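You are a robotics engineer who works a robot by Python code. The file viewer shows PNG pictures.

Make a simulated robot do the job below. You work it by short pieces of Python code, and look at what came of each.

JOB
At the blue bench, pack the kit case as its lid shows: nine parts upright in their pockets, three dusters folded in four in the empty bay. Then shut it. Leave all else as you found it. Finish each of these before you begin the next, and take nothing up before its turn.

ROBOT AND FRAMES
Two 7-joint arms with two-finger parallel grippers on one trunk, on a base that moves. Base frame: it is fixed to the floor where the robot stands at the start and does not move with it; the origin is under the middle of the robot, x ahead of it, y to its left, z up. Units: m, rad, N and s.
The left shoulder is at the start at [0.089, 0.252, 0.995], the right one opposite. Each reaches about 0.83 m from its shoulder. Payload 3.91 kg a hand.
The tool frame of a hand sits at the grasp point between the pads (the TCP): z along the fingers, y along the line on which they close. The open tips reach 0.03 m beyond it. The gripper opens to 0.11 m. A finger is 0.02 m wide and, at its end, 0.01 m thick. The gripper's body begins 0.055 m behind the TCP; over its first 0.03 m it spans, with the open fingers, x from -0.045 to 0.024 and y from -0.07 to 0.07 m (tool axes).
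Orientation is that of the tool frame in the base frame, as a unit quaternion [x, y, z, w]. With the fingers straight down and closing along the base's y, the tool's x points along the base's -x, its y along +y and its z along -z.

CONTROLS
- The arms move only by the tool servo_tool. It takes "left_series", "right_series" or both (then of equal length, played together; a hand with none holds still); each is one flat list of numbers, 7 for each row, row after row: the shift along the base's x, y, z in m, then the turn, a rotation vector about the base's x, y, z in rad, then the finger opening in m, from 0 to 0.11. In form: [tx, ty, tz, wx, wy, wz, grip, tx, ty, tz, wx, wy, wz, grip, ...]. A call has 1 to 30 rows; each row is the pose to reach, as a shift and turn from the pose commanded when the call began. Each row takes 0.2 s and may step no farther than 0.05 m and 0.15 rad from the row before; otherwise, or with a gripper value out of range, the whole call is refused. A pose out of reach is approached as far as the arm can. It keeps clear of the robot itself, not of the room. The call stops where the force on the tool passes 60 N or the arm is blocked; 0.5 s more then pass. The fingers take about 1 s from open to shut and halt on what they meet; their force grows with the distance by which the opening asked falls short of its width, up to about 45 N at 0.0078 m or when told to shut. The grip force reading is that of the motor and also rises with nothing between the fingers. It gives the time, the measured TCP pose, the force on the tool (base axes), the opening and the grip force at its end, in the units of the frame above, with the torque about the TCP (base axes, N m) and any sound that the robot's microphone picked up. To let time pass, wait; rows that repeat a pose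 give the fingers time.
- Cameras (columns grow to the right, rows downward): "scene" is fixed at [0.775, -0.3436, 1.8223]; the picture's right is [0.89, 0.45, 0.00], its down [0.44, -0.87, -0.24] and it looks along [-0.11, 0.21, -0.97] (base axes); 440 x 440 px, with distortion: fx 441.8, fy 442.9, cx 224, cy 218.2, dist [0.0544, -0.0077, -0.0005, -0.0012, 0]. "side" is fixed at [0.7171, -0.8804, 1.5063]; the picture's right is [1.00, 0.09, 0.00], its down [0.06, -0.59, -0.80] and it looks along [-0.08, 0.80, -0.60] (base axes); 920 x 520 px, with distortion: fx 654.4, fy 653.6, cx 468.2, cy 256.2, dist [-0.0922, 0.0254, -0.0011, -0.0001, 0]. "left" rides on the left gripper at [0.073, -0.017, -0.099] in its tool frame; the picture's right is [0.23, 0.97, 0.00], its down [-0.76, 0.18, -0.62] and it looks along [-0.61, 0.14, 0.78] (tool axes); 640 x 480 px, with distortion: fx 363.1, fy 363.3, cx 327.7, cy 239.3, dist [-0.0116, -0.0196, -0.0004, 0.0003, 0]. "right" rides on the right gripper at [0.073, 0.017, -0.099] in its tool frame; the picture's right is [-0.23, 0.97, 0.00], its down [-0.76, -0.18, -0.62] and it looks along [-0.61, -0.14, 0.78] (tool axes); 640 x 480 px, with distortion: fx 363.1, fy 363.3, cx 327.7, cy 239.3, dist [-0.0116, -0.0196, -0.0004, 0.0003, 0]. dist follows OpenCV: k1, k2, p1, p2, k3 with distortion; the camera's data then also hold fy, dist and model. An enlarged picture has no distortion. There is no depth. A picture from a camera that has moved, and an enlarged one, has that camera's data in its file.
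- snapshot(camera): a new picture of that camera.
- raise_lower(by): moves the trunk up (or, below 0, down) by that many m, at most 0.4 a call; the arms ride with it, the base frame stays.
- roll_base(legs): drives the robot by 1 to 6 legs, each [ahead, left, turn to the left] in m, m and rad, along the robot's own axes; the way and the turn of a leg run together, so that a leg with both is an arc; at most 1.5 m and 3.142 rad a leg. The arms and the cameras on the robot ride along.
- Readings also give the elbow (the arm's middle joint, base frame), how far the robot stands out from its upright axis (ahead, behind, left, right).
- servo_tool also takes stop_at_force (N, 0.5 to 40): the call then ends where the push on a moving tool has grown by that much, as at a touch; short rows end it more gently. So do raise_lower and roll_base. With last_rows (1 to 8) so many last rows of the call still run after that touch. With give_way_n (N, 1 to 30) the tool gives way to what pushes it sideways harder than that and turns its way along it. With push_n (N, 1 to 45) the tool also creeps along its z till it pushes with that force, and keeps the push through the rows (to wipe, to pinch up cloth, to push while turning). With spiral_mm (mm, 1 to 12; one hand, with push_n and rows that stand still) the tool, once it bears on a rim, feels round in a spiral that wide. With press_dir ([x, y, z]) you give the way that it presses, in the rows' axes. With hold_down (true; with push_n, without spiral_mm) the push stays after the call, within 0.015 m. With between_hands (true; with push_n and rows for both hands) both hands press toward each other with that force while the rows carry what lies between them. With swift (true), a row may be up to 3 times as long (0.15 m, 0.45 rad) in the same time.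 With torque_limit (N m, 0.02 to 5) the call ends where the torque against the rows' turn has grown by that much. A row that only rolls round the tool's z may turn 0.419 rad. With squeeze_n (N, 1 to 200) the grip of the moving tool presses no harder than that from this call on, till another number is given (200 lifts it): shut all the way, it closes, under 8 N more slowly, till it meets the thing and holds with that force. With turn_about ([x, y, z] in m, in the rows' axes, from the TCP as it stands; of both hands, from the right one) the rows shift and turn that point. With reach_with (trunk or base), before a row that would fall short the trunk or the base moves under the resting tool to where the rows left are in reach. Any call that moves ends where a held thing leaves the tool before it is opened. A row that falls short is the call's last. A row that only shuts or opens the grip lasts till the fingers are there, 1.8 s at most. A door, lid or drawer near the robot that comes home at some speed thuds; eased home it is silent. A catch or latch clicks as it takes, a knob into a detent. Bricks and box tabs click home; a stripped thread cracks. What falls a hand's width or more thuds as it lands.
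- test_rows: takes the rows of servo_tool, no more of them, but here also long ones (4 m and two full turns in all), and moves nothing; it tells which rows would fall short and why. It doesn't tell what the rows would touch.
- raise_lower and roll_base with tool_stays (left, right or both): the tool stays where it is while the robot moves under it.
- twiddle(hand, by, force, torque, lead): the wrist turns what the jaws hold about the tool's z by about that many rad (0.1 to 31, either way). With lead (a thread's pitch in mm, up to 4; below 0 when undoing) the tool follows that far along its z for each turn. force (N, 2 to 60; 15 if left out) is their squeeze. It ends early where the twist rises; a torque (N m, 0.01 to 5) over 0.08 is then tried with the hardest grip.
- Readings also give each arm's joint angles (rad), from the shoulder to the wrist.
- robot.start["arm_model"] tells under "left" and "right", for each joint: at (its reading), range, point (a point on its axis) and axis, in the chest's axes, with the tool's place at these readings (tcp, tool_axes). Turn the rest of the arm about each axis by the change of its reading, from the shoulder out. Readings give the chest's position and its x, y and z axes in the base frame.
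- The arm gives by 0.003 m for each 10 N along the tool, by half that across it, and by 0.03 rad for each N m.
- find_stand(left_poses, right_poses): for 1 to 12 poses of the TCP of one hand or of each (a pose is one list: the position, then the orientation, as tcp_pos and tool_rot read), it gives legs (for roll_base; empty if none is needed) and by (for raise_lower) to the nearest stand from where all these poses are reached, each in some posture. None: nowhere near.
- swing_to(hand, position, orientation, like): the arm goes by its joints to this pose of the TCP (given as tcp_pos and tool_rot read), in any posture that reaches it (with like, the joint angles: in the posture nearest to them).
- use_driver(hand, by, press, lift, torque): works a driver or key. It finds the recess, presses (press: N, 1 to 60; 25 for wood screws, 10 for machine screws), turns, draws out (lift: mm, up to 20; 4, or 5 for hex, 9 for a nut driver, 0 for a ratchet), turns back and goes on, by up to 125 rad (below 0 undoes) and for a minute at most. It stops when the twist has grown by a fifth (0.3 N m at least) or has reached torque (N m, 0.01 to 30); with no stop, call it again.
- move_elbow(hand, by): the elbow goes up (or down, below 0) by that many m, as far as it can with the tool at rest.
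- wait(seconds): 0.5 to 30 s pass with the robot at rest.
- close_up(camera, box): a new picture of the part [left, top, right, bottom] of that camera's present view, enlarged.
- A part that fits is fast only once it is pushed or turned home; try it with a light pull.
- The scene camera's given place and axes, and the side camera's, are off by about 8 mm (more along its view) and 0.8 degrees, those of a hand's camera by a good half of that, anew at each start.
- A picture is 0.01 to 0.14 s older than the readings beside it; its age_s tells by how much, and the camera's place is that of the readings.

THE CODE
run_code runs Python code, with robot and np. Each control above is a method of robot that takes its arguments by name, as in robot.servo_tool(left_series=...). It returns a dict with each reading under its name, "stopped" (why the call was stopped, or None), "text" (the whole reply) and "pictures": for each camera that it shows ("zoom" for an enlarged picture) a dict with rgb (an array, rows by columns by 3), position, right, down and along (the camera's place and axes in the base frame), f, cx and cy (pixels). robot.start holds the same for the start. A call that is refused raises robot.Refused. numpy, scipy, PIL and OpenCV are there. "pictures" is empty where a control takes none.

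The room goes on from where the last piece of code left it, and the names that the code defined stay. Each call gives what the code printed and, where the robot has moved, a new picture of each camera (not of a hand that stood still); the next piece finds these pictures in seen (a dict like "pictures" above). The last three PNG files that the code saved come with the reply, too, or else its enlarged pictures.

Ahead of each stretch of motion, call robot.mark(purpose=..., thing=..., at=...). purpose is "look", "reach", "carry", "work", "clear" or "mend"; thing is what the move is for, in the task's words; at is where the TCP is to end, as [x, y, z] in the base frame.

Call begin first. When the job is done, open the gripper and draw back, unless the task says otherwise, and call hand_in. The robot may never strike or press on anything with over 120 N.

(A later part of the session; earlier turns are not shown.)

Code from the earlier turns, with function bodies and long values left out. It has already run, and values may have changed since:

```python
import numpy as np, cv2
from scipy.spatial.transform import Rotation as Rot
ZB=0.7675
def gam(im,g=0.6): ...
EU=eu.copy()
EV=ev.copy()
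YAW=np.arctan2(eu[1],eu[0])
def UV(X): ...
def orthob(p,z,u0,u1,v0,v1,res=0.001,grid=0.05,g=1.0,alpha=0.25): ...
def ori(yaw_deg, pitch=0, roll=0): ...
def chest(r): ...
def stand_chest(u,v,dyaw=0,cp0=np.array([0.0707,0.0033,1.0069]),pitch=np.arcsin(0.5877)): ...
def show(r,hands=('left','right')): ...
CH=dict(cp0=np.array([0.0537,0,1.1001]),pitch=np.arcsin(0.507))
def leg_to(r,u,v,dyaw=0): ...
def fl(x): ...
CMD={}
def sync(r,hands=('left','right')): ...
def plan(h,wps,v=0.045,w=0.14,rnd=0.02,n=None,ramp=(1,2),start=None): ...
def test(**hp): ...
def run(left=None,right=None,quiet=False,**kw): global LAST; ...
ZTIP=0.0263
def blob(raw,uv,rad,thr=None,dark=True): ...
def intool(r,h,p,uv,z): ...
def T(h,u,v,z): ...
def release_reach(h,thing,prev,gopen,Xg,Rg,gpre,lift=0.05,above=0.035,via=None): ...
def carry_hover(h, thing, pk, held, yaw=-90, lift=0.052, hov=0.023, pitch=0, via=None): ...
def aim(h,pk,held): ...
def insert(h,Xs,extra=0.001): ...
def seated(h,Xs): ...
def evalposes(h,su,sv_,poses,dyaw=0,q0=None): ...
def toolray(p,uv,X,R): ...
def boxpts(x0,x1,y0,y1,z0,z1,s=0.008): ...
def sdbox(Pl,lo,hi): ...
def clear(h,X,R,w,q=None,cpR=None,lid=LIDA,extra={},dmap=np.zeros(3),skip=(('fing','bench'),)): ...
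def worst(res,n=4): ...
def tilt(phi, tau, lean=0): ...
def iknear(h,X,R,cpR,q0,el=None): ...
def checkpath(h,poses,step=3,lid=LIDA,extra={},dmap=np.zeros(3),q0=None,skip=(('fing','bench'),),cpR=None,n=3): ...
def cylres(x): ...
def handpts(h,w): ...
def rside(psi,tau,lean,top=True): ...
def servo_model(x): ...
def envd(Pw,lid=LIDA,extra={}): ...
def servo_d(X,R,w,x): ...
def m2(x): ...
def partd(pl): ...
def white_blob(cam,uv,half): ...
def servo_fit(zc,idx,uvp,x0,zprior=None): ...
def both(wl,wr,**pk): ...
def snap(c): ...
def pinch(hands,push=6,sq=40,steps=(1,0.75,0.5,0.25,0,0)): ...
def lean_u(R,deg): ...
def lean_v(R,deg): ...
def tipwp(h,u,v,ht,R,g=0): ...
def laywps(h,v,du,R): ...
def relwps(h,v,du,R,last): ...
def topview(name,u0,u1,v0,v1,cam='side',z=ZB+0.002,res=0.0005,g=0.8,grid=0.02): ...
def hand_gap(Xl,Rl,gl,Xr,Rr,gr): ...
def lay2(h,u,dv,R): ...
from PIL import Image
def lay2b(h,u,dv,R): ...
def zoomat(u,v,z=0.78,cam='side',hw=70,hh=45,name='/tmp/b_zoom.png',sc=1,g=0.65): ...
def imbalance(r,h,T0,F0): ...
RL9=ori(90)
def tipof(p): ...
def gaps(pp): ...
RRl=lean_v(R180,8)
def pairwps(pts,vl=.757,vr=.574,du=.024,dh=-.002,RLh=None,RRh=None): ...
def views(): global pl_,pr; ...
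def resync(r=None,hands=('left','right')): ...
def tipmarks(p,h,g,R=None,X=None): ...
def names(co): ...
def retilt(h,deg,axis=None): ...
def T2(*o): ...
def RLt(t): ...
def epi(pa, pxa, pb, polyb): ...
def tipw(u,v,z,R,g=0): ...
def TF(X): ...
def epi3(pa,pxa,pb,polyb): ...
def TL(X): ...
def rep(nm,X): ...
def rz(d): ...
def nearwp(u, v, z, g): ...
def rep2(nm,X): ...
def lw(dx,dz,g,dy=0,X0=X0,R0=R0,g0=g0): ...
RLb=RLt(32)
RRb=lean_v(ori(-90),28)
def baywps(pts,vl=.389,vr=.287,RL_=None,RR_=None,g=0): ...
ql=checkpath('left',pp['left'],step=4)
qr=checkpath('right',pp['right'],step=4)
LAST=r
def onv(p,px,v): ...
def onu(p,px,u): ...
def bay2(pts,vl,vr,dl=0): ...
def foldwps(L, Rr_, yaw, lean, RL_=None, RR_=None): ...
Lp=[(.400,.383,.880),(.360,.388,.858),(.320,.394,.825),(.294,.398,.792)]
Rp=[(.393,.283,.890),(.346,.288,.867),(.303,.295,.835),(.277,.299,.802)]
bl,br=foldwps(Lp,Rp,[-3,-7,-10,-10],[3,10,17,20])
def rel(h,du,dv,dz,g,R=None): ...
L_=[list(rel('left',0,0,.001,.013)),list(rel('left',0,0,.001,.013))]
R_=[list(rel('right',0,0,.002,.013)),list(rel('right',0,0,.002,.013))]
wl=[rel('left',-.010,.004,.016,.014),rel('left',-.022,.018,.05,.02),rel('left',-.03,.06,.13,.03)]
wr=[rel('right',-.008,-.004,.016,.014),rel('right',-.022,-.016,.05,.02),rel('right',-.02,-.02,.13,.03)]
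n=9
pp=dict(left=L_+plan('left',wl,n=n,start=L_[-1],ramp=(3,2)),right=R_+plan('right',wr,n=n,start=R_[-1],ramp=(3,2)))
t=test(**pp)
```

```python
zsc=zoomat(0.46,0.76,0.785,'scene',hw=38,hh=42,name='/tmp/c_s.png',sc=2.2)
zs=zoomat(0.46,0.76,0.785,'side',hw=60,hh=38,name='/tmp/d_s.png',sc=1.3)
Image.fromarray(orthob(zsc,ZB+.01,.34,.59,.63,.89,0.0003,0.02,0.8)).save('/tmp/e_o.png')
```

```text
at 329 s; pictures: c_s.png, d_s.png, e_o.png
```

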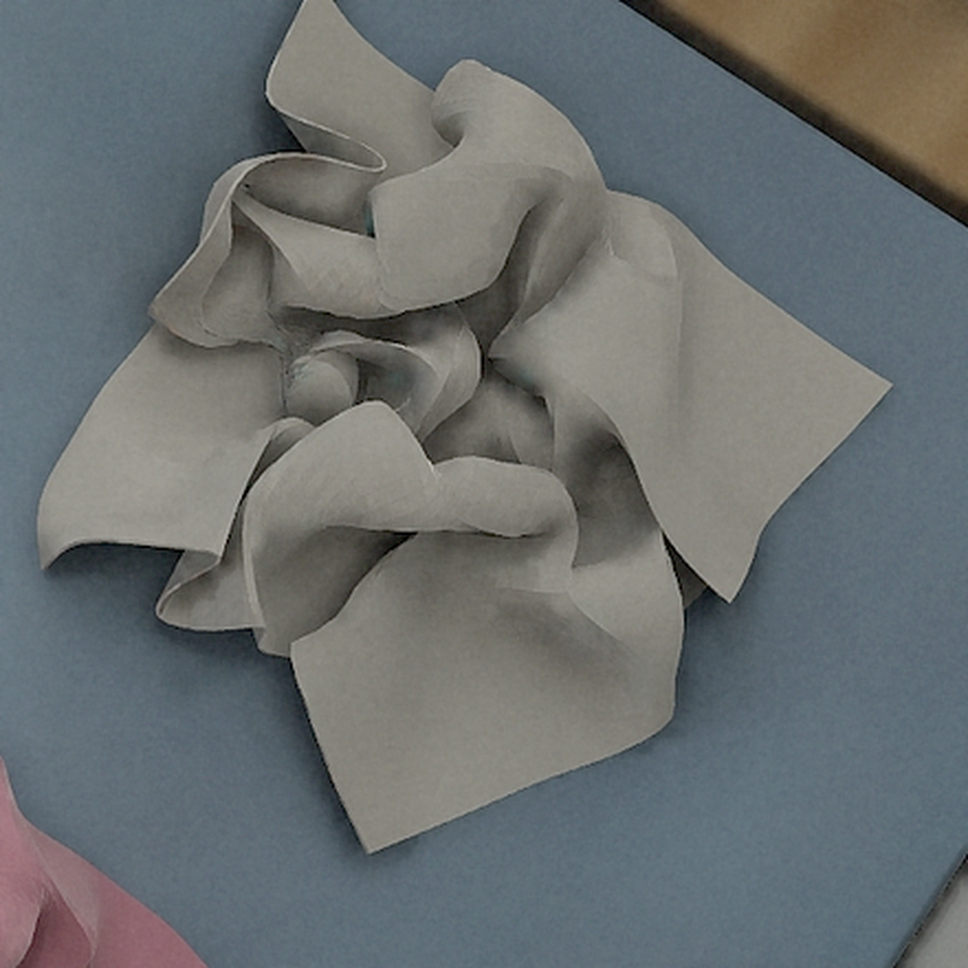

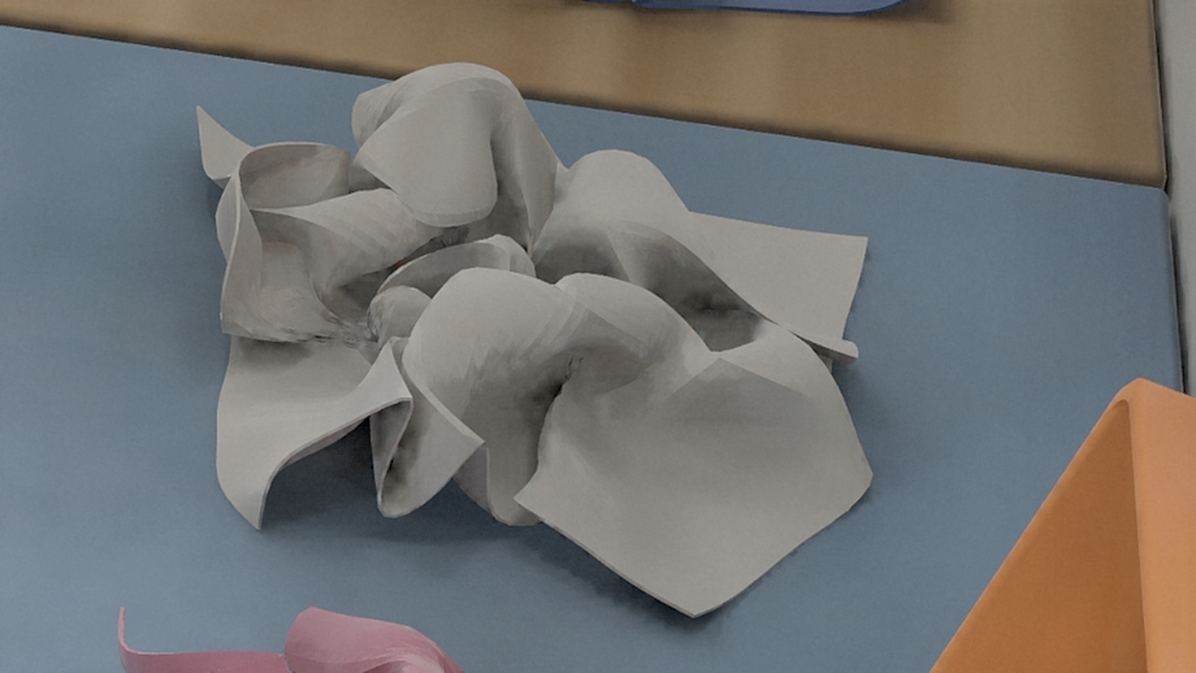

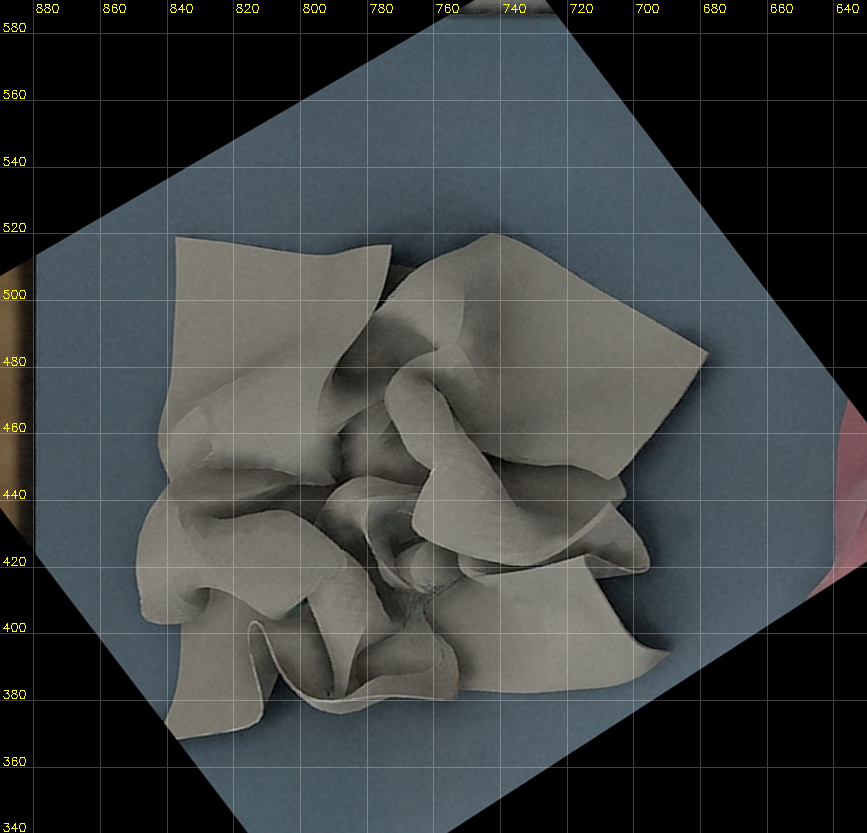

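```python
zsc=zoomat(0.42,0.77,0.785,'scene',hw=36,hh=44,name='/tmp/c_s.png',sc=2.2)
zs=zoomat(0.42,0.76,0.785,'side',hw=45,hh=32,name='/tmp/d_s.png',sc=1.3)
```

```text
at 329 s; pictures: c_s.png, d_s.png
```

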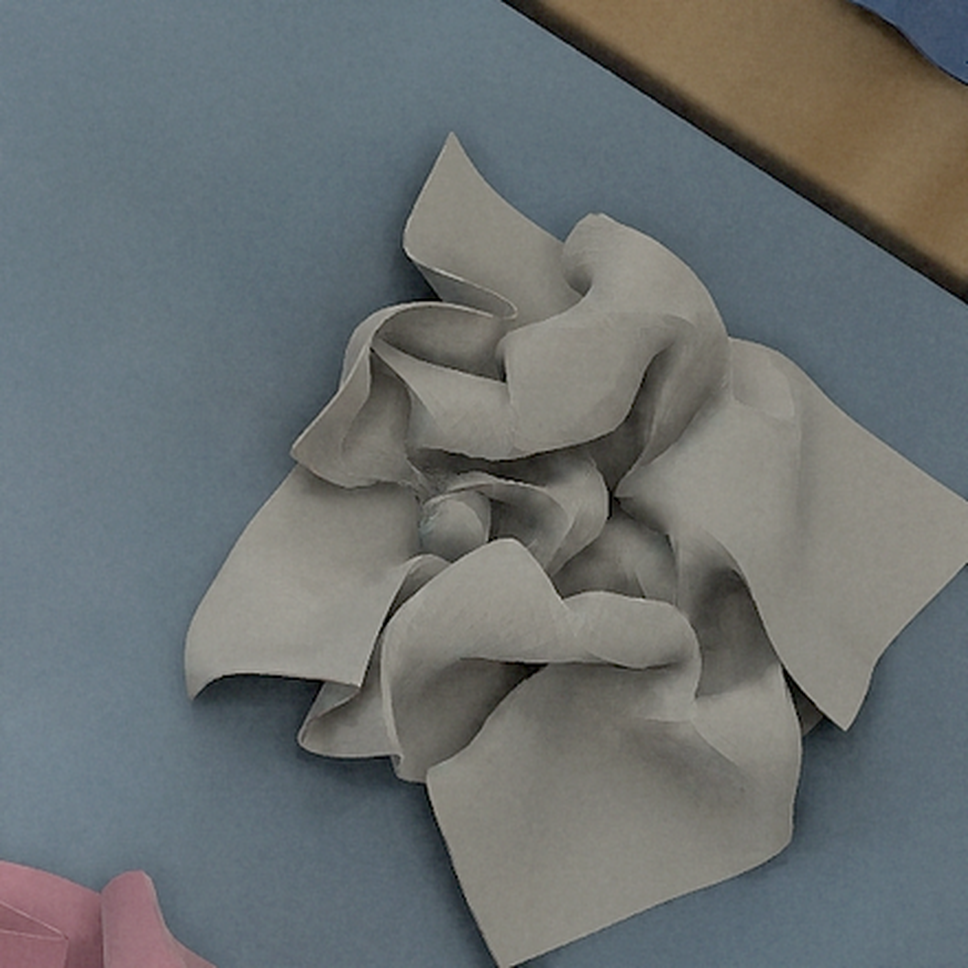

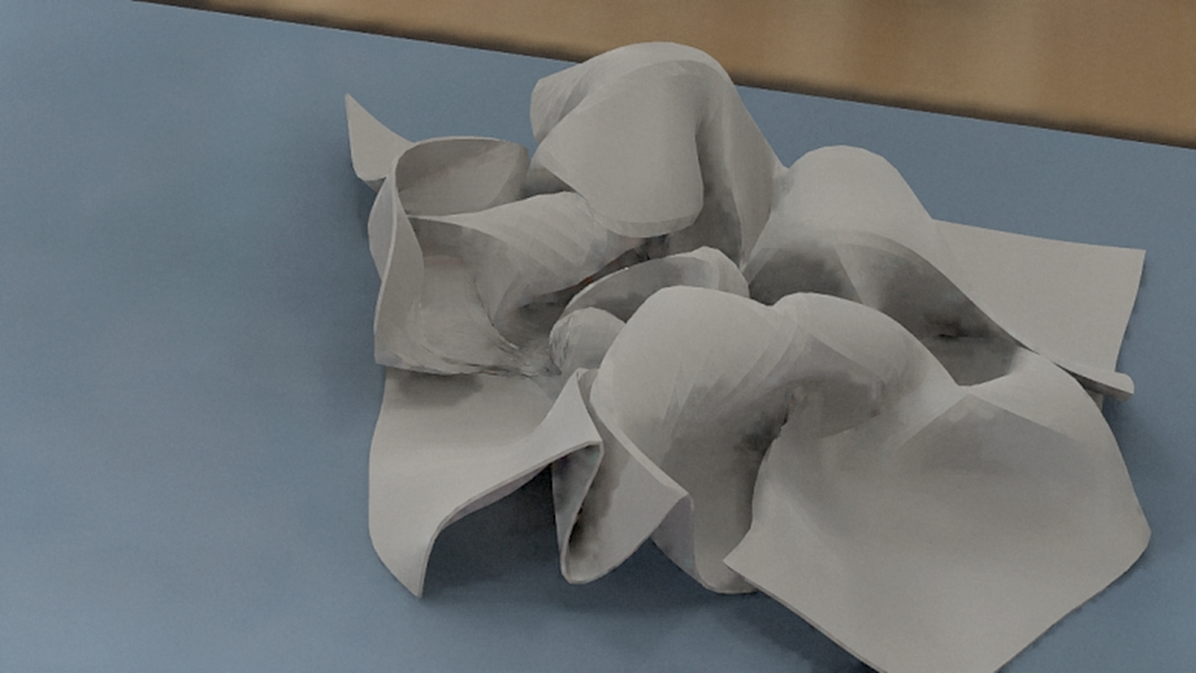

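```python
def TS(a,b,sa=2.2,sb=1.3): return T2((zsc,(a[0]/sa,a[1]/sa)),(zs,(b[0]/sb,b[1]/sb)))
for nm,a,b in [('A tip',(452,131),(347,94)),('A edge',(404,243),(357,176)),('B tip',(192,698),(420,597)),('B edge1',(235,675),(452,516)),('B fold',(361,685),(601,443)),('B nearedge',(186,655),(370,530)),('near fold',(292,456),(376,360)),('low loop',(300,743),(570,582)),('S bend',(515,314),(527,150)),('FR bend',(427,770),(724,560)),('FL side',(848,730),(1133,385))]:
    print(nm,TS(a,b))
```

```text
A tip (array([368., 844., 778.]), [0.0003, 0.0003])
A edge (array([373., 812., 779.]), [0.0005, 0.0005])
B tip (array([396., 695., 767.]), [0.0002, 0.0002])
B edge1 (array([399., 697., 784.]), [0.0002, 0.0002])
B fold (array([422., 705., 799.]), [0.0001, 0.0001])
B nearedge (array([387., 697., 778.]), [0.0015, 0.0015])
near fold (array([382., 753., 777.]), [0.0001, 0.0001])
low loop (array([421., 698., 773.]), [0.0003, 0.0003])
S bend (array([403., 803., 796.]), [0.0003, 0.0003])
FR bend (array([447., 708., 775.]), [0.0003, 0.0003])
FL side (array([516., 769., 786.]), [0.0001, 0.0001])
at 329 s; pictures: none, as the robot has not moved
```

```python
def ypr(R): 
    M=(Rot.from_euler('z',-YAW)*R).as_matrix(); return np.round(M[:,2],2),np.round(M[:,0],2)
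print(ypr(RL9),ypr(RRl),CH, chest(LAST)[0], LAST['robot x, y, heading'])
RLp=RLt(18); RRp=lean_v(ori(-90),18)
Lw=[tipwp('left',.377,.828,.06,RLp,.028),tipwp('left',.377,.828,0,RLp,.028),tipwp('left',.25,.825,.15,RLp),tipwp('left',.11,.825,.25,RLp),tipwp('left',.25,.825,.12,RLp),tipwp('left',.35,.825,.01,RLp)]
Rw=[tipwp('right',.396,.718,.06,RRp,.028),tipwp('right',.396,.718,0,RRp,.028),tipwp('right',.25,.65,.15,RRp),tipwp('right',.11,.62,.25,RRp),tipwp('right',.25,.62,.12,RRp),tipwp('right',.35,.62,.01,RRp)]
print([hand_gap(*a,*b)[0] for a,b in zip(Lw,Rw)])
for su,sv in [(-.2,.72),(-.25,.72),(-.25,.66)]:
    print('stand',su,sv)
    cpR=stand_chest(su,sv,0,**CH)
    checkpath('left',Lw,step=1,cpR=cpR,q0=ql); checkpath('right',Rw,step=1,cpR=cpR,q0=qr)
```

```text
(array([ 0.,  0., -1.]), array([ 0., -1., -0.])) (array([-0.  ,  0.14, -0.99]), array([1., 0., 0.])) {'cp0': array([0.0537, 0.    , 1.1001]), 'pitch': np.float64(0.5317007169557096)} [ 0.3465 -0.0272  1.104 ] [0.2963, -0.0184, -0.175]
[np.float64(0.003569960283015335), np.float64(0.0035699602830151773), np.float64(0.058428077459172376), np.float64(0.08839643051069856), np.float64(0.08839643051069856), np.float64(0.08839643051069858)]
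stand -0.2 0.72
0 [377. 836. 849.] e0.000 m0.71 el [0.17 1.11 1.1 ] [('fore-shelf', 3), ('elbow-shelf', 22), ('wrist-shelf', 35)]
1 [377. 836. 789.] e0.000 m0.68 el [0.18 1.11 1.07] [('fore-shelf', 47), ('elbow-shelf', 49), ('body-bench', 64)]
2 [250. 833. 939.] e0.000 m0.48 el [0.13 1.17 1.16] [('wrist-shelf', 25), ('fore-shelf', 39), ('body-shelf', 51)]
3 [ 110.  833. 1039.] e0.000 m0.10 el [0.08 1.2  1.22] [('body-shelf', 156), ('fore-shelf', 164), ('wrist-shelf', 167)]
4 [250. 833. 909.] e0.000 m0.48 el [0.13 1.17 1.15] [('wrist-shelf', 29), ('fore-shelf', 39), ('body-shelf', 72)]
5 [350. 833. 799.] e0.000 m0.65 el [0.17 1.12 1.08] [('fore-shelf', 45), ('elbow-shelf', 51), ('body-bench', 74)]
0 [396. 710. 853.] e0.000 m0.65 el [0.2  0.42 1.04] [('body-bench', 128), ('body-wall', 135), ('wrist-wall', 144)]
1 [396. 710. 793.] e0.000 m0.63 el [0.19 0.42 1.01] [('body-bench', 68), ('cam-bench', 133), ('body-wall', 135)]
2 [250. 642. 943.] e0.000 m0.52 el [0.16 0.29 1.08] [('cam-shelf', 186), ('body-bench', 218), ('elbow-case', 229)]
3 [ 110.  612. 1043.] e0.000 m0.11 el [0.12 0.26 1.14] [('cam-shelf', 273), ('upper-bench', 286), ('elbow-case', 297)]
4 [250. 612. 913.] e0.000 m0.48 el [0.14 0.27 1.06] [('body-bench', 188), ('body-case', 188), ('fing-case', 192)]
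5 [350. 612. 803.] e0.000 m0.75 el [0.16 0.31 1.01] [('body-bench', 78), ('body-case', 120), ('fore-case', 131)]
stand -0.25 0.72
0 [377. 836. 849.] e0.000 m0.75 el [0.14 1.08 1.09] [('fore-shelf', 10), ('wrist-shelf', 35), ('elbow-shelf', 44)]
1 [377. 836. 789.] e0.000 m0.73 el [0.14 1.07 1.06] [('fore-shelf', 58), ('body-bench', 64), ('elbow-shelf', 70)]
2 [250. 833. 939.] e0.000 m0.60 el [0.09 1.15 1.16] [('wrist-shelf', 25), ('fore-shelf', 46), ('body-shelf', 51)]
3 [ 110.  833. 1039.] e0.000 m0.25 el [0.04 1.19 1.21] [('body-shelf', 156), ('wrist-shelf', 167), ('fore-shelf', 171)]
4 [250. 833. 909.] e0.000 m0.64 el [0.1  1.15 1.14] [('wrist-shelf', 29), ('fore-shelf', 47), ('body-shelf', 72)]
5 [350. 833. 799.] e0.000 m0.70 el [0.13 1.09 1.07] [('fore-shelf', 55), ('elbow-shelf', 73), ('body-bench', 74)]
0 [396. 710. 853.] e0.000 m0.51 el [0.15 0.46 1.04] [('body-bench', 128), ('body-wall', 135), ('wrist-wall', 144)]
1 [396. 710. 793.] e0.000 m0.47 el [0.15 0.47 1.01] [('body-bench', 68), ('cam-bench', 133), ('body-wall', 135)]
2 [250. 642. 943.] e0.000 m0.58 el [0.11 0.31 1.08] [('cam-shelf', 186), ('body-bench', 218), ('body-case', 230)]
3 [ 110.  612. 1043.] e0.000 m0.26 el [0.08 0.26 1.13] [('cam-shelf', 273), ('upper-bench', 292), ('fing-case', 302)]
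4 [250. 612. 913.] e0.000 m0.60 el [0.1  0.29 1.06] [('body-bench', 188), ('body-case', 188), ('fing-case', 192)]
5 [350. 612. 803.] e0.000 m0.73 el [0.12 0.35 1.01] [('body-bench', 78), ('body-case', 120), ('fore-case', 133)]
stand -0.25 0.66
0 [377. 836. 849.] e0.000 m0.76 el [0.12 1.06 1.09] [('fore-shelf', 11), ('wrist-shelf', 35), ('elbow-shelf', 52)]
1 [377. 836. 789.] e0.000 m0.74 el [0.12 1.05 1.06] [('fore-shelf', 60), ('body-bench', 64), ('elbow-shelf', 75)]
2 [250. 833. 939.] e0.000 m0.60 el [0.06 1.14 1.15] [('wrist-shelf', 25), ('body-shelf', 51), ('fore-shelf', 52)]
3 [ 110.  833. 1039.] e0.000 m0.22 el [-0.    1.18  1.19] [('body-shelf', 156), ('wrist-shelf', 167), ('fore-shelf', 179)]
4 [250. 833. 909.] e0.000 m0.65 el [0.07 1.14 1.14] [('wrist-shelf', 29), ('fore-shelf', 53), ('body-shelf', 72)]
5 [350. 833. 799.] e0.000 m0.70 el [0.12 1.07 1.07] [('fore-shelf', 57), ('body-bench', 74), ('elbow-shelf', 81)]
0 [396. 710. 853.] e0.000 m0.30 el [0.15 0.47 1.05] [('body-bench', 128), ('body-wall', 135), ('wrist-wall', 144)]
1 [396. 710. 793.] e0.000 m0.25 el [0.14 0.49 1.02] [('body-bench', 68), ('cam-bench', 133), ('body-wall', 135)]
2 [250. 642. 943.] e0.000 m0.60 el [0.14 0.3  1.08] [('cam-shelf', 186), ('body-bench', 218), ('body-case', 230)]
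3 [ 110.  612. 1043.] e0.000 m0.33 el [0.11 0.26 1.14] [('cam-shelf', 273), ('upper-bench', 293), ('elbow-case', 301)]
4 [250. 612. 913.] e0.000 m0.62 el [0.13 0.27 1.06] [('body-bench', 188), ('body-case', 188), ('fing-case', 192)]
5 [350. 612. 803.] e0.000 m0.72 el [0.14 0.33 1.01] [('body-bench', 78), ('body-case', 120), ('fore-case', 133)]
at 329 s; pictures: none, as the robot has not moved
```

```python
RLp=ori(90); RRp=ori(-90); RRq=lean_v(ori(-90),20)
Lw=[tipwp('left',.30,.825,.07,RLp,.028),tipwp('left',.37,.828,.035,RLp,.028),tipwp('left',.377,.828,0,RLp,.028),tipwp('left',.30,.825,.06,RLp),tipwp('left',.22,.825,.17,RLp),tipwp('left',.11,.825,.25,RLp),tipwp('left',.25,.825,.12,RLp),tipwp('left',.35,.825,.01,RLp)]
Rw=[tipwp('right',.396,.713,.05,RRp,.028),tipwp('right',.396,.713,0,RRp,.028),tipwp('right',.375,.675,.03,RRq),tipwp('right',.25,.65,.15,RRq),tipwp('right',.11,.62,.25,RRq),tipwp('right',.25,.62,.12,RRq),tipwp('right',.35,.62,.01,RRq)]
print(hand_gap(*Lw[2],*Rw[2]),hand_gap(*Lw[0],*Rw[1]),hand_gap(*tipwp('left',.25,.83,.08,RLp,.028),*Rw[1]))
for su,sv in [(-.23,.68),(-.25,.70)]:
    print('stand',su,sv)
    cpR=stand_chest(su,sv,0,**CH)
    checkpath('left',Lw,step=1,cpR=cpR,q0=ql); checkpath('right',Rw,step=1,cpR=cpR,q0=qr)
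```

```text
(np.float64(0.028187860715233947), np.float64(0.2278897381713305)) (np.float64(0.026423671205947245), np.float64(0.16189159953499752)) (np.float64(0.07598611715306958), np.float64(0.20220754189693332))
stand -0.23 0.68
0 [300. 825. 860.] e0.000 m0.57 el [0.14 1.07 1.14] [('fore-shelf', 13), ('wrist-shelf', 38), ('elbow-shelf', 61)]
1 [370. 828. 826.] e0.000 m0.58 el [0.16 1.03 1.11] [('fore-shelf', 12), ('elbow-shelf', 32), ('wrist-shelf', 62)]
2 [377. 828. 790.] e0.000 m0.57 el [0.16 1.02 1.09] [('fore-shelf', 37), ('elbow-shelf', 43), ('body-bench', 81)]
3 [300. 825. 850.] e0.000 m0.56 el [0.14 1.07 1.14] [('fore-shelf', 19), ('wrist-shelf', 46), ('elbow-shelf', 61)]
4 [220. 825. 960.] e0.000 m0.42 el [0.1  1.11 1.2 ] [('fore-shelf', 68), ('wrist-shelf', 68), ('body-shelf', 71)]
5 [ 110.  825. 1040.] e0.000 m0.20 el [0.06 1.13 1.25] [('body-shelf', 158), ('fore-shelf', 170), ('wrist-shelf', 175)]
6 [250. 825. 910.] e0.000 m0.53 el [0.12 1.09 1.18] [('fore-shelf', 41), ('wrist-shelf', 44), ('body-shelf', 70)]
7 [350. 825. 800.] e0.000 m0.56 el [0.16 1.04 1.1 ] [('fore-shelf', 35), ('elbow-shelf', 48), ('wrist-shelf', 86)]
0 [396. 713. 844.] e0.000 m0.24 el [0.16 0.51 1.06] [('body-bench', 134), ('body-wall', 135), ('wrist-shelf', 136)]
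1 [396. 713. 794.] e0.000 m0.19 el [0.16 0.53 1.03] [('body-bench', 84), ('cam-bench', 114), ('body-wall', 135)]
2 [375. 666. 822.] e0.000 m0.64 el [0.16 0.38 1.02] [('body-bench', 95), ('fore-case', 150), ('elbow-case', 150)]
3 [250. 641. 942.] e0.000 m0.62 el [0.14 0.29 1.07] [('cam-shelf', 191), ('body-bench', 215), ('body-case', 227)]
4 [ 110.  611. 1042.] e0.000 m0.23 el [0.12 0.25 1.13] [('cam-shelf', 277), ('upper-bench', 288), ('elbow-case', 293)]
5 [250. 611. 912.] e0.000 m0.63 el [0.13 0.26 1.05] [('body-case', 185), ('body-bench', 185), ('fing-case', 192)]
6 [350. 611. 802.] e0.000 m0.77 el [0.14 0.32 1.  ] [('body-bench', 75), ('body-case', 117), ('fore-case', 127)]
stand -0.25 0.7
0 [300. 825. 860.] e0.000 m0.59 el [0.13 1.07 1.14] [('fore-shelf', 15), ('wrist-shelf', 38), ('elbow-shelf', 67)]
1 [370. 828. 826.] e0.000 m0.60 el [0.15 1.02 1.1 ] [('fore-shelf', 17), ('elbow-shelf', 40), ('wrist-shelf', 62)]
2 [377. 828. 790.] e0.000 m0.59 el [0.15 1.01 1.08] [('fore-shelf', 43), ('elbow-shelf', 53), ('body-bench', 81)]
3 [300. 825. 850.] e0.000 m0.58 el [0.13 1.07 1.14] [('fore-shelf', 21), ('wrist-shelf', 46), ('elbow-shelf', 67)]
4 [220. 825. 960.] e0.000 m0.44 el [0.1 1.1 1.2] [('wrist-shelf', 68), ('fore-shelf', 70), ('body-shelf', 71)]
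5 [ 110.  825. 1040.] e0.000 m0.23 el [0.05 1.13 1.25] [('body-shelf', 158), ('fore-shelf', 171), ('wrist-shelf', 175)]
6 [250. 825. 910.] e0.000 m0.55 el [0.11 1.09 1.17] [('fore-shelf', 42), ('wrist-shelf', 44), ('body-shelf', 70)]
7 [350. 825. 800.] e0.000 m0.58 el [0.15 1.03 1.09] [('fore-shelf', 40), ('elbow-shelf', 56), ('wrist-shelf', 86)]
0 [396. 713. 844.] e0.000 m0.20 el [0.14 0.54 1.06] [('body-bench', 134), ('body-wall', 135), ('wrist-shelf', 136)]
1 [396. 713. 794.] e0.000 m0.11 el [0.13 0.57 1.03] [('body-bench', 84), ('cam-bench', 114), ('body-wall', 135)]
2 [375. 666. 822.] e0.000 m0.64 el [0.14 0.4  1.02] [('body-bench', 95), ('fore-case', 153), ('elbow-case', 153)]
3 [250. 641. 942.] e0.000 m0.61 el [0.12 0.3  1.07] [('cam-shelf', 191), ('body-bench', 215), ('body-case', 227)]
4 [ 110.  611. 1042.] e0.000 m0.27 el [0.09 0.25 1.13] [('cam-shelf', 277), ('upper-bench', 289), ('elbow-case', 300)]
5 [250. 611. 912.] e0.000 m0.63 el [0.11 0.28 1.05] [('body-case', 185), ('body-bench', 185), ('fing-case', 192)]
6 [350. 611. 802.] e0.000 m0.75 el [0.12 0.34 1.01] [('body-bench', 75), ('body-case', 117), ('fore-case', 128)]
at 329 s; pictures: none, as the robot has not moved
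```

```python
RLp=ori(0,18); RRp=ori(0,18); RL0=ori(0,0); RR0=ori(0,0)
Lw=[tipwp('left',.30,.835,.07,RLp,.028),tipwp('left',.37,.838,.035,RLp,.028),tipwp('left',.383,.838,0,RLp,.028),tipwp('left',.30,.835,.07,RLp),tipwp('left',.22,.83,.17,ori(0,10)),tipwp('left',.11,.825,.25,RL0),tipwp('left',.25,.825,.12,ori(0,-5)),tipwp('left',.34,.825,.01,RL0)]
Rw=[tipwp('right',.396,.713,.05,RRp,.028),tipwp('right',.398,.713,0,RRp,.028),tipwp('right',.385,.675,.02,RRp),tipwp('right',.22,.65,.17,ori(0,10)),tipwp('right',.11,.62,.25,RR0),tipwp('right',.25,.62,.12,ori(0,-5)),tipwp('right',.34,.62,.01,RR0)]
print(hand_gap(*Lw[2],*Rw[2]),hand_gap(*Lw[2],*Rw[1]),hand_gap(*Lw[0],*Rw[1]))
ql0=np.array(ql); ql0[6]+=1.57; qr0=np.array(qr); qr0[6]-=1.57
for su,sv in [(-.23,.70),(-.27,.72)]:
    print('stand',su,sv)
    cpR=stand_chest(su,sv,0,**CH)
    a=checkpath('left',Lw,step=1,cpR=cpR,q0=ql0); b=checkpath('right',Rw,step=1,cpR=cpR,q0=qr0); print(np.round(a,2),np.round(b,2))
```

```text
(np.float64(0.04502465594565774), np.float64(0.1646690316969163)) (np.float64(0.007159661682938508), np.float64(0.12594002540892246)) (np.float64(0.03480949217862982), np.float64(0.17010846539781616))
stand -0.23 0.7
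0 [292. 835. 859.] e0.003 m0.00 el [0.12 1.11 1.01] [('wrist-shelf', 75), ('fore-shelf', 76), ('body-shelf', 113)]
1 [362. 838. 824.] e0.058 m0.00 el [0.05 0.91 0.83] [('elbow-bench', 2), ('upper-bench', 7), ('wrist-shelf', 69)]
2 [375. 838. 789.] e0.060 m0.00 el [0.04 0.91 0.82] [('elbow-bench', -3), ('upper-bench', 2), ('fore-bench', 54)]
3 [292. 835. 859.] e0.074 m0.00 el [0.02 0.9  0.81] [('elbow-bench', -16), ('upper-bench', -11), ('fore-bench', 73)]
4 [215. 830. 960.] e0.228 m0.00 el [0.08 0.84 0.89] [('elbow-bench', 58), ('upper-bench', 63), ('body-shelf', 98)]
5 [ 110.  825. 1040.] e0.365 m0.00 el [0.14 0.81 1.13] [('elbow-shelf', 141), ('upper-shelf', 146), ('body-shelf', 172)]
6 [252. 825. 910.] e0.191 m0.00 el [0.08 0.85 0.88] [('elbow-bench', 52), ('upper-bench', 57), ('body-shelf', 66)]
7 [340. 825. 800.] e0.053 m0.00 el [0.06 0.9  0.85] [('elbow-bench', 21), ('upper-bench', 26), ('fore-bench', 78)]
0 [388. 713. 843.] e0.000 m0.49 el [0.17 0.45 1.05] [('body-bench', 123), ('cam-bench', 131), ('wrist-shelf', 141)]
1 [390. 713. 793.] e0.000 m0.47 el [0.17 0.46 1.03] [('body-bench', 73), ('cam-bench', 81), ('wrist-bench', 156)]
2 [377. 675. 813.] e0.000 m0.61 el [0.17 0.41 1.04] [('body-bench', 93), ('cam-bench', 101), ('elbow-case', 170)]
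3 [215. 650. 963.] e0.000 m0.33 el [0.16 0.34 1.11] [('body-shelf', 203), ('wrist-shelf', 221), ('fing-case', 246)]
4 [ 110.  620. 1044.] e0.000 m0.21 el [0.14 0.32 1.15] [('body-shelf', 275), ('wrist-shelf', 290), ('upper-bench', 293)]
5 [252. 620. 914.] e0.000 m0.29 el [0.15 0.34 1.07] [('fing-case', 193), ('body-bench', 202), ('body-case', 210)]
6 [340. 620. 804.] e0.000 m0.50 el [0.16 0.37 1.02] [('body-bench', 94), ('cam-bench', 124), ('body-case', 141)]
[ 1.19 -0.15 -0.22  1.5  -2.86  2.01  3.  ] [ 1.88  0.32 -1.52  1.35 -1.77  1.51 -2.11]
stand -0.27 0.72
0 [292. 835. 859.] e0.002 m0.00 el [0.1  1.11 1.03] [('wrist-shelf', 75), ('fore-shelf', 77), ('body-shelf', 113)]
1 [362. 838. 824.] e0.058 m0.00 el [0.03 0.92 0.85] [('elbow-bench', 27), ('upper-bench', 32), ('wrist-shelf', 69)]
2 [375. 838. 789.] e0.059 m0.00 el [0.03 0.92 0.85] [('elbow-bench', 24), ('upper-bench', 29), ('body-bench', 69)]
3 [292. 835. 859.] e0.065 m0.00 el [0.   0.91 0.83] [('elbow-bench', 2), ('upper-bench', 7), ('fore-bench', 84)]
4 [215. 830. 960.] e0.164 m0.00 el [0.04 0.87 0.88] [('elbow-bench', 55), ('upper-bench', 60), ('body-shelf', 98)]
5 [ 110.  825. 1040.] e0.333 m0.00 el [0.1  0.83 1.08] [('body-shelf', 172), ('elbow-shelf', 174), ('upper-shelf', 179)]
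6 [252. 825. 910.] e0.131 m0.00 el [0.05 0.88 0.89] [('elbow-bench', 64), ('body-shelf', 66), ('upper-bench', 69)]
7 [340. 825. 800.] e0.044 m0.00 el [0.05 0.91 0.88] [('elbow-bench', 53), ('upper-bench', 58), ('wrist-shelf', 81)]
0 [388. 713. 843.] e0.000 m0.47 el [0.13 0.48 1.05] [('body-bench', 123), ('cam-bench', 131), ('wrist-shelf', 141)]
1 [390. 713. 793.] e0.000 m0.44 el [0.13 0.49 1.03] [('body-bench', 73), ('cam-bench', 81), ('wrist-bench', 156)]
2 [377. 675. 813.] e0.000 m0.59 el [0.13 0.43 1.04] [('body-bench', 93), ('cam-bench', 101), ('fore-bench', 174)]
3 [215. 650. 963.] e0.000 m0.34 el [0.11 0.35 1.11] [('body-shelf', 203), ('wrist-shelf', 221), ('fing-case', 246)]
4 [ 110.  620. 1044.] e0.000 m0.19 el [0.1  0.32 1.15] [('body-shelf', 275), ('wrist-shelf', 290), ('upper-bench', 300)]
5 [252. 620. 914.] e0.000 m0.29 el [0.11 0.35 1.07] [('fing-case', 193), ('body-bench', 202), ('body-case', 210)]
6 [340. 620. 804.] e0.000 m0.52 el [0.12 0.4  1.02] [('body-bench', 94), ('cam-bench', 124), ('body-case', 141)]
[ 1.32 -0.18 -0.21  1.24 -2.86  2.    3.  ] [ 1.89  0.28 -1.51  1.16 -1.75  1.49 -2.26]
at 329 s; pictures: none, as the robot has not moved
```

```python
ql0=np.array(ql); ql0[6]-=1.57
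for su,sv in [(-.23,.70),(-.27,.72)]:
    print('stand',su,sv)
    cpR=stand_chest(su,sv,0,**CH)
    a=checkpath('left',Lw,step=1,cpR=cpR,q0=ql0); print(np.round(a,2))
```

```text
stand -0.23 0.7
0 [292. 835. 859.] e0.000 m0.43 el [0.13 1.09 1.17] [('fore-shelf', 62), ('wrist-shelf', 77), ('elbow-shelf', 93)]
1 [362. 838. 824.] e0.000 m0.43 el [0.15 1.07 1.14] [('fore-shelf', 37), ('elbow-shelf', 57), ('wrist-shelf', 70)]
2 [375. 838. 789.] e0.000 m0.41 el [0.16 1.06 1.12] [('fore-shelf', 53), ('elbow-shelf', 59), ('body-bench', 69)]
3 [292. 835. 859.] e0.000 m0.42 el [0.13 1.09 1.17] [('fore-shelf', 62), ('wrist-shelf', 77), ('elbow-shelf', 93)]
4 [215. 830. 960.] e0.000 m0.31 el [0.1  1.11 1.23] [('body-shelf', 98), ('fore-shelf', 100), ('wrist-shelf', 101)]
5 [ 110.  825. 1040.] e0.000 m0.14 el [0.06 1.13 1.27] [('fore-shelf', 170), ('body-shelf', 172), ('wrist-shelf', 176)]
6 [252. 825. 910.] e0.000 m0.50 el [0.13 1.09 1.19] [('fore-shelf', 24), ('wrist-shelf', 30), ('body-shelf', 66)]
7 [340. 825. 800.] e0.000 m0.48 el [0.16 1.04 1.12] [('fore-shelf', 33), ('elbow-shelf', 45), ('wrist-shelf', 86)]
[ 2.23  0.36 -2.08  1.42 -1.37  1.13 -2.15]
stand -0.27 0.72
0 [292. 835. 859.] e0.000 m0.47 el [0.11 1.09 1.16] [('fore-shelf', 68), ('wrist-shelf', 77), ('elbow-shelf', 108)]
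1 [362. 838. 824.] e0.000 m0.47 el [0.12 1.06 1.13] [('fore-shelf', 44), ('wrist-shelf', 70), ('elbow-shelf', 76)]
2 [375. 838. 789.] e0.000 m0.46 el [0.13 1.04 1.1 ] [('fore-shelf', 64), ('body-bench', 69), ('cam-bench', 78)]
3 [292. 835. 859.] e0.000 m0.46 el [0.11 1.09 1.17] [('fore-shelf', 67), ('wrist-shelf', 77), ('elbow-shelf', 108)]
4 [215. 830. 960.] e0.000 m0.37 el [0.07 1.11 1.22] [('body-shelf', 98), ('wrist-shelf', 101), ('fore-shelf', 104)]
5 [ 110.  825. 1040.] e0.000 m0.20 el [0.04 1.12 1.27] [('body-shelf', 172), ('fore-shelf', 174), ('wrist-shelf', 176)]
6 [252. 825. 910.] e0.000 m0.55 el [0.11 1.08 1.18] [('fore-shelf', 29), ('wrist-shelf', 30), ('body-shelf', 66)]
7 [340. 825. 800.] e0.000 m0.53 el [0.13 1.02 1.1 ] [('fore-shelf', 44), ('elbow-shelf', 66), ('wrist-shelf', 86)]
[ 2.17  0.24 -2.04  1.17 -1.32  1.19 -2.28]
at 329 s; pictures: none, as the robot has not moved
```

```python
leg=leg_to(LAST,-.265,.72)
robot.mark(purpose='reach',thing='grey duster',at=fl(tipwp('right',.39,.713,.05,RRp)[0]))
r=robot.roll_base(legs=[leg]); sync(r); LAST=r; show(r,['left','right'])
x,y,h=r['robot x, y, heading']; print(UV(np.array([x,y,0])),np.degrees(h-YAW))
wl=[tipwp('left',.245,.83,.11,ori(35,15),.028),tipwp('left',.31,.84,.06,RLp,.028)]
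wr=[tipwp('right',.28,.63,.12,ori(-40,15),.028),tipwp('right',.385,.705,.048,RRp,.028)]
pp=both(wl,wr,v=0.04,w=0.14,rnd=0.04)
print(len(pp['left']),gaps(pp)); t=test(**pp); print(t)
checkpath('left',pp['left'],step=3); checkpath('right',pp['right'],step=3)
```

```text
t=332.1 stopped=None
  left uvz [187.5 745.4 944.9] ypr [ 67.  -30.  -23.4] w 0.0308 gf 0.1 F [-1.5, -0.1, 1.2] q [ 2.34  0.66 -1.84  2.13 -1.63  0.74 -0.34] el [0.08 1.15 1.15]
  right uvz [172.6 542.1 954. ] ypr [-90.1 -26.2  22.4] w 0.0297 gf 0.0 F [0.0, 0.4, 0.2] q [ 1.91  1.08 -1.29  2.37 -1.82  1.18 -0.18] el [-0.02  0.18  1.07]
[-0.2686  0.7198  0.    ] -0.4067200072197569
15 [(118, 178), (95, 180), (72, 183), (51, 185), (34, 188), (21, 192), (13, 195), (12, 199), (12, 201), (18, 193), (16, 183), (19, 173), (24, 164), (22, 157), (22, 154)]
every row is in reach
0 [191. 752. 941.] e0.000 m0.42 el [0.08 1.15 1.16] [('wrist-shelf', 119), ('fore-shelf', 122), ('body-shelf', 129)]
3 [209. 779. 926.] e0.000 m0.53 el [0.09 1.12 1.18] [('wrist-shelf', 100), ('fore-shelf', 101), ('body-shelf', 109)]
6 [227. 807. 911.] e0.000 m0.51 el [0.1  1.09 1.19] [('fore-shelf', 89), ('wrist-shelf', 97), ('body-shelf', 112)]
9 [250. 828. 891.] e0.000 m0.50 el [0.11 1.07 1.19] [('fore-shelf', 82), ('wrist-shelf', 97), ('elbow-shelf', 118)]
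12 [287. 837. 861.] e0.000 m0.47 el [0.11 1.08 1.17] [('fore-shelf', 67), ('wrist-shelf', 79), ('elbow-shelf', 106)]
14 [302. 840. 849.] e0.000 m0.46 el [0.11 1.09 1.16] [('fore-shelf', 63), ('wrist-shelf', 75), ('elbow-shelf', 101)]
0 [180. 549. 951.] e0.000 m0.20 el [-0.    0.2   1.07] [('fing-case', 174), ('body-case', 204), ('body-bench', 205)]
3 [215. 581. 937.] e0.000 m0.43 el [0.06 0.26 1.08] [('fing-case', 173), ('body-case', 203), ('body-bench', 205)]
6 [250. 612. 923.] e0.000 m0.43 el [0.1  0.33 1.09] [('fing-case', 178), ('body-bench', 201), ('body-case', 214)]
9 [293. 647. 900.] e0.000 m0.41 el [0.13 0.39 1.1 ] [('wrist-shelf', 171), ('body-bench', 182), ('cam-bench', 194)]
12 [353. 688. 858.] e0.000 m0.57 el [0.13 0.44 1.07] [('body-bench', 138), ('cam-bench', 148), ('wrist-shelf', 150)]
14 [377. 705. 841.] e0.000 m0.50 el [0.13 0.46 1.06] [('body-bench', 121), ('cam-bench', 129), ('wrist-shelf', 149)]
at 332 s; pictures: scene, right, left, side
```

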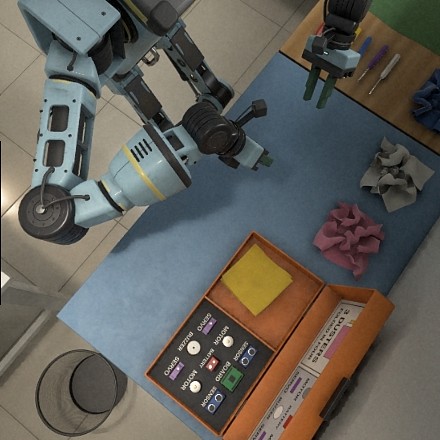

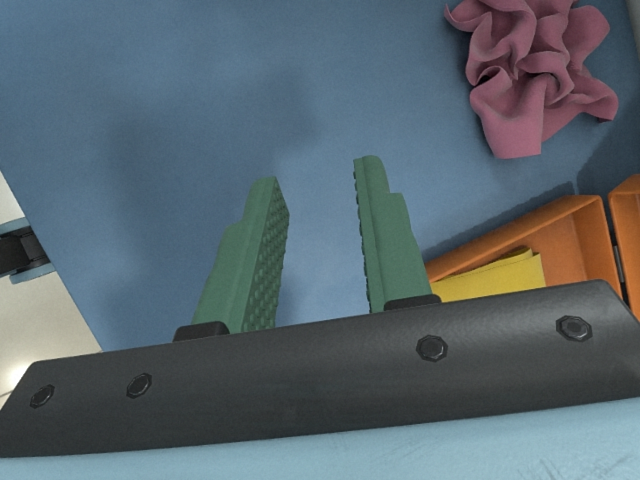

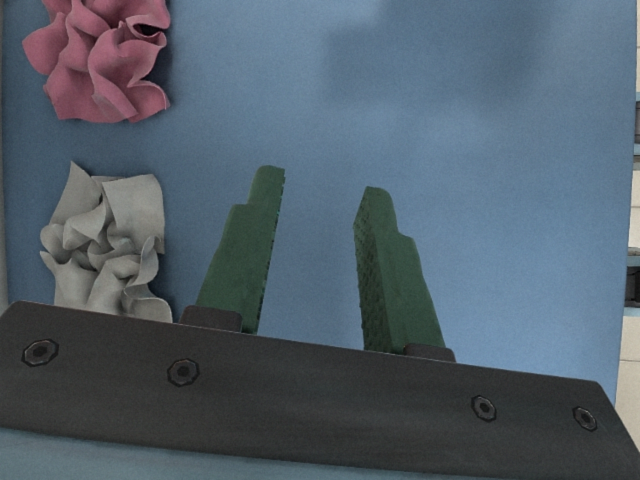

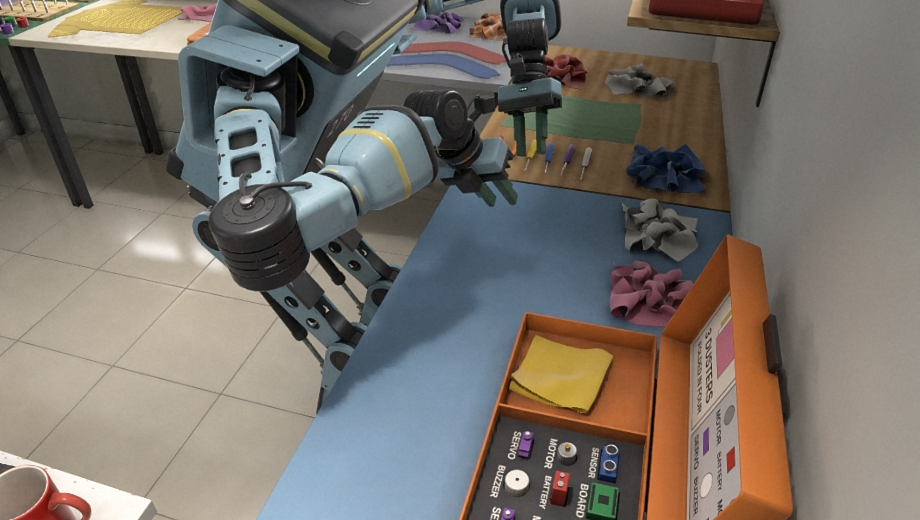

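```python
wl=[tipwp('left',.225,.835,.12,ori(30,15),.028),tipwp('left',.30,.848,.06,RLp,.028)]
wr=[tipwp('right',.275,.595,.12,ori(-40,15),.028),tipwp('right',.385,.703,.048,RRp,.028)]
pp=both(wl,wr,v=0.04,w=0.14,rnd=0.04)
g_=gaps(pp); print(len(pp['left']),g_); t=test(**pp); print(t); assert 'every row' in t and min(a for a,b in g_)>25
r=run(**pp)
F0={h:np.array(r.get(h+'_mean force',r[h+'_contact_force'])) for h in('left','right')}; T0={h:np.array(r[h+'_wrist_torque']) for h in('left','right')}
pl=snap('left'); pr=snap('right')
for c,p in (('left',pl),('right',pr)):
    Image.fromarray(gam(p['rgb'],0.7)).resize((1280,960),Image.LANCZOS).save('/tmp/a_%s.png'%c)
```

```text
15 [(121, 181), (103, 186), (85, 193), (71, 199), (60, 206), (53, 214), (50, 222), (52, 229), (44, 235), (38, 230), (37, 215), (37, 200), (40, 185), (38, 173), (36, 168)]
every row is in reach
t=335.7 stopped=None
  left uvz [292.1 847.3 849. ] ypr [-0.  18.   0.2] w 0.0276 gf 0.1 F [0.3, -0.8, 0.2] q [ 2.36  0.48 -2.11  1.78 -1.76  1.04 -1.77] el [0.11 1.1  1.16]
  right uvz [377.1 702.9 840.3] ypr [-0.1 17.8 -0. ] w 0.0297 gf 0.1 F [-0.3, 0.1, -0.2] q [ 2.    0.1  -1.65  1.12 -1.89  1.29 -2.06] el [0.13 0.46 1.06]
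   > left joints allow a turn about the tool's z of: [1.222, -4.887] | right joints allow a turn about the tool's z of: [5.411, -0.873]
at 336 s; pictures: scene, right, left, side, a_left.png, a_right.png
```

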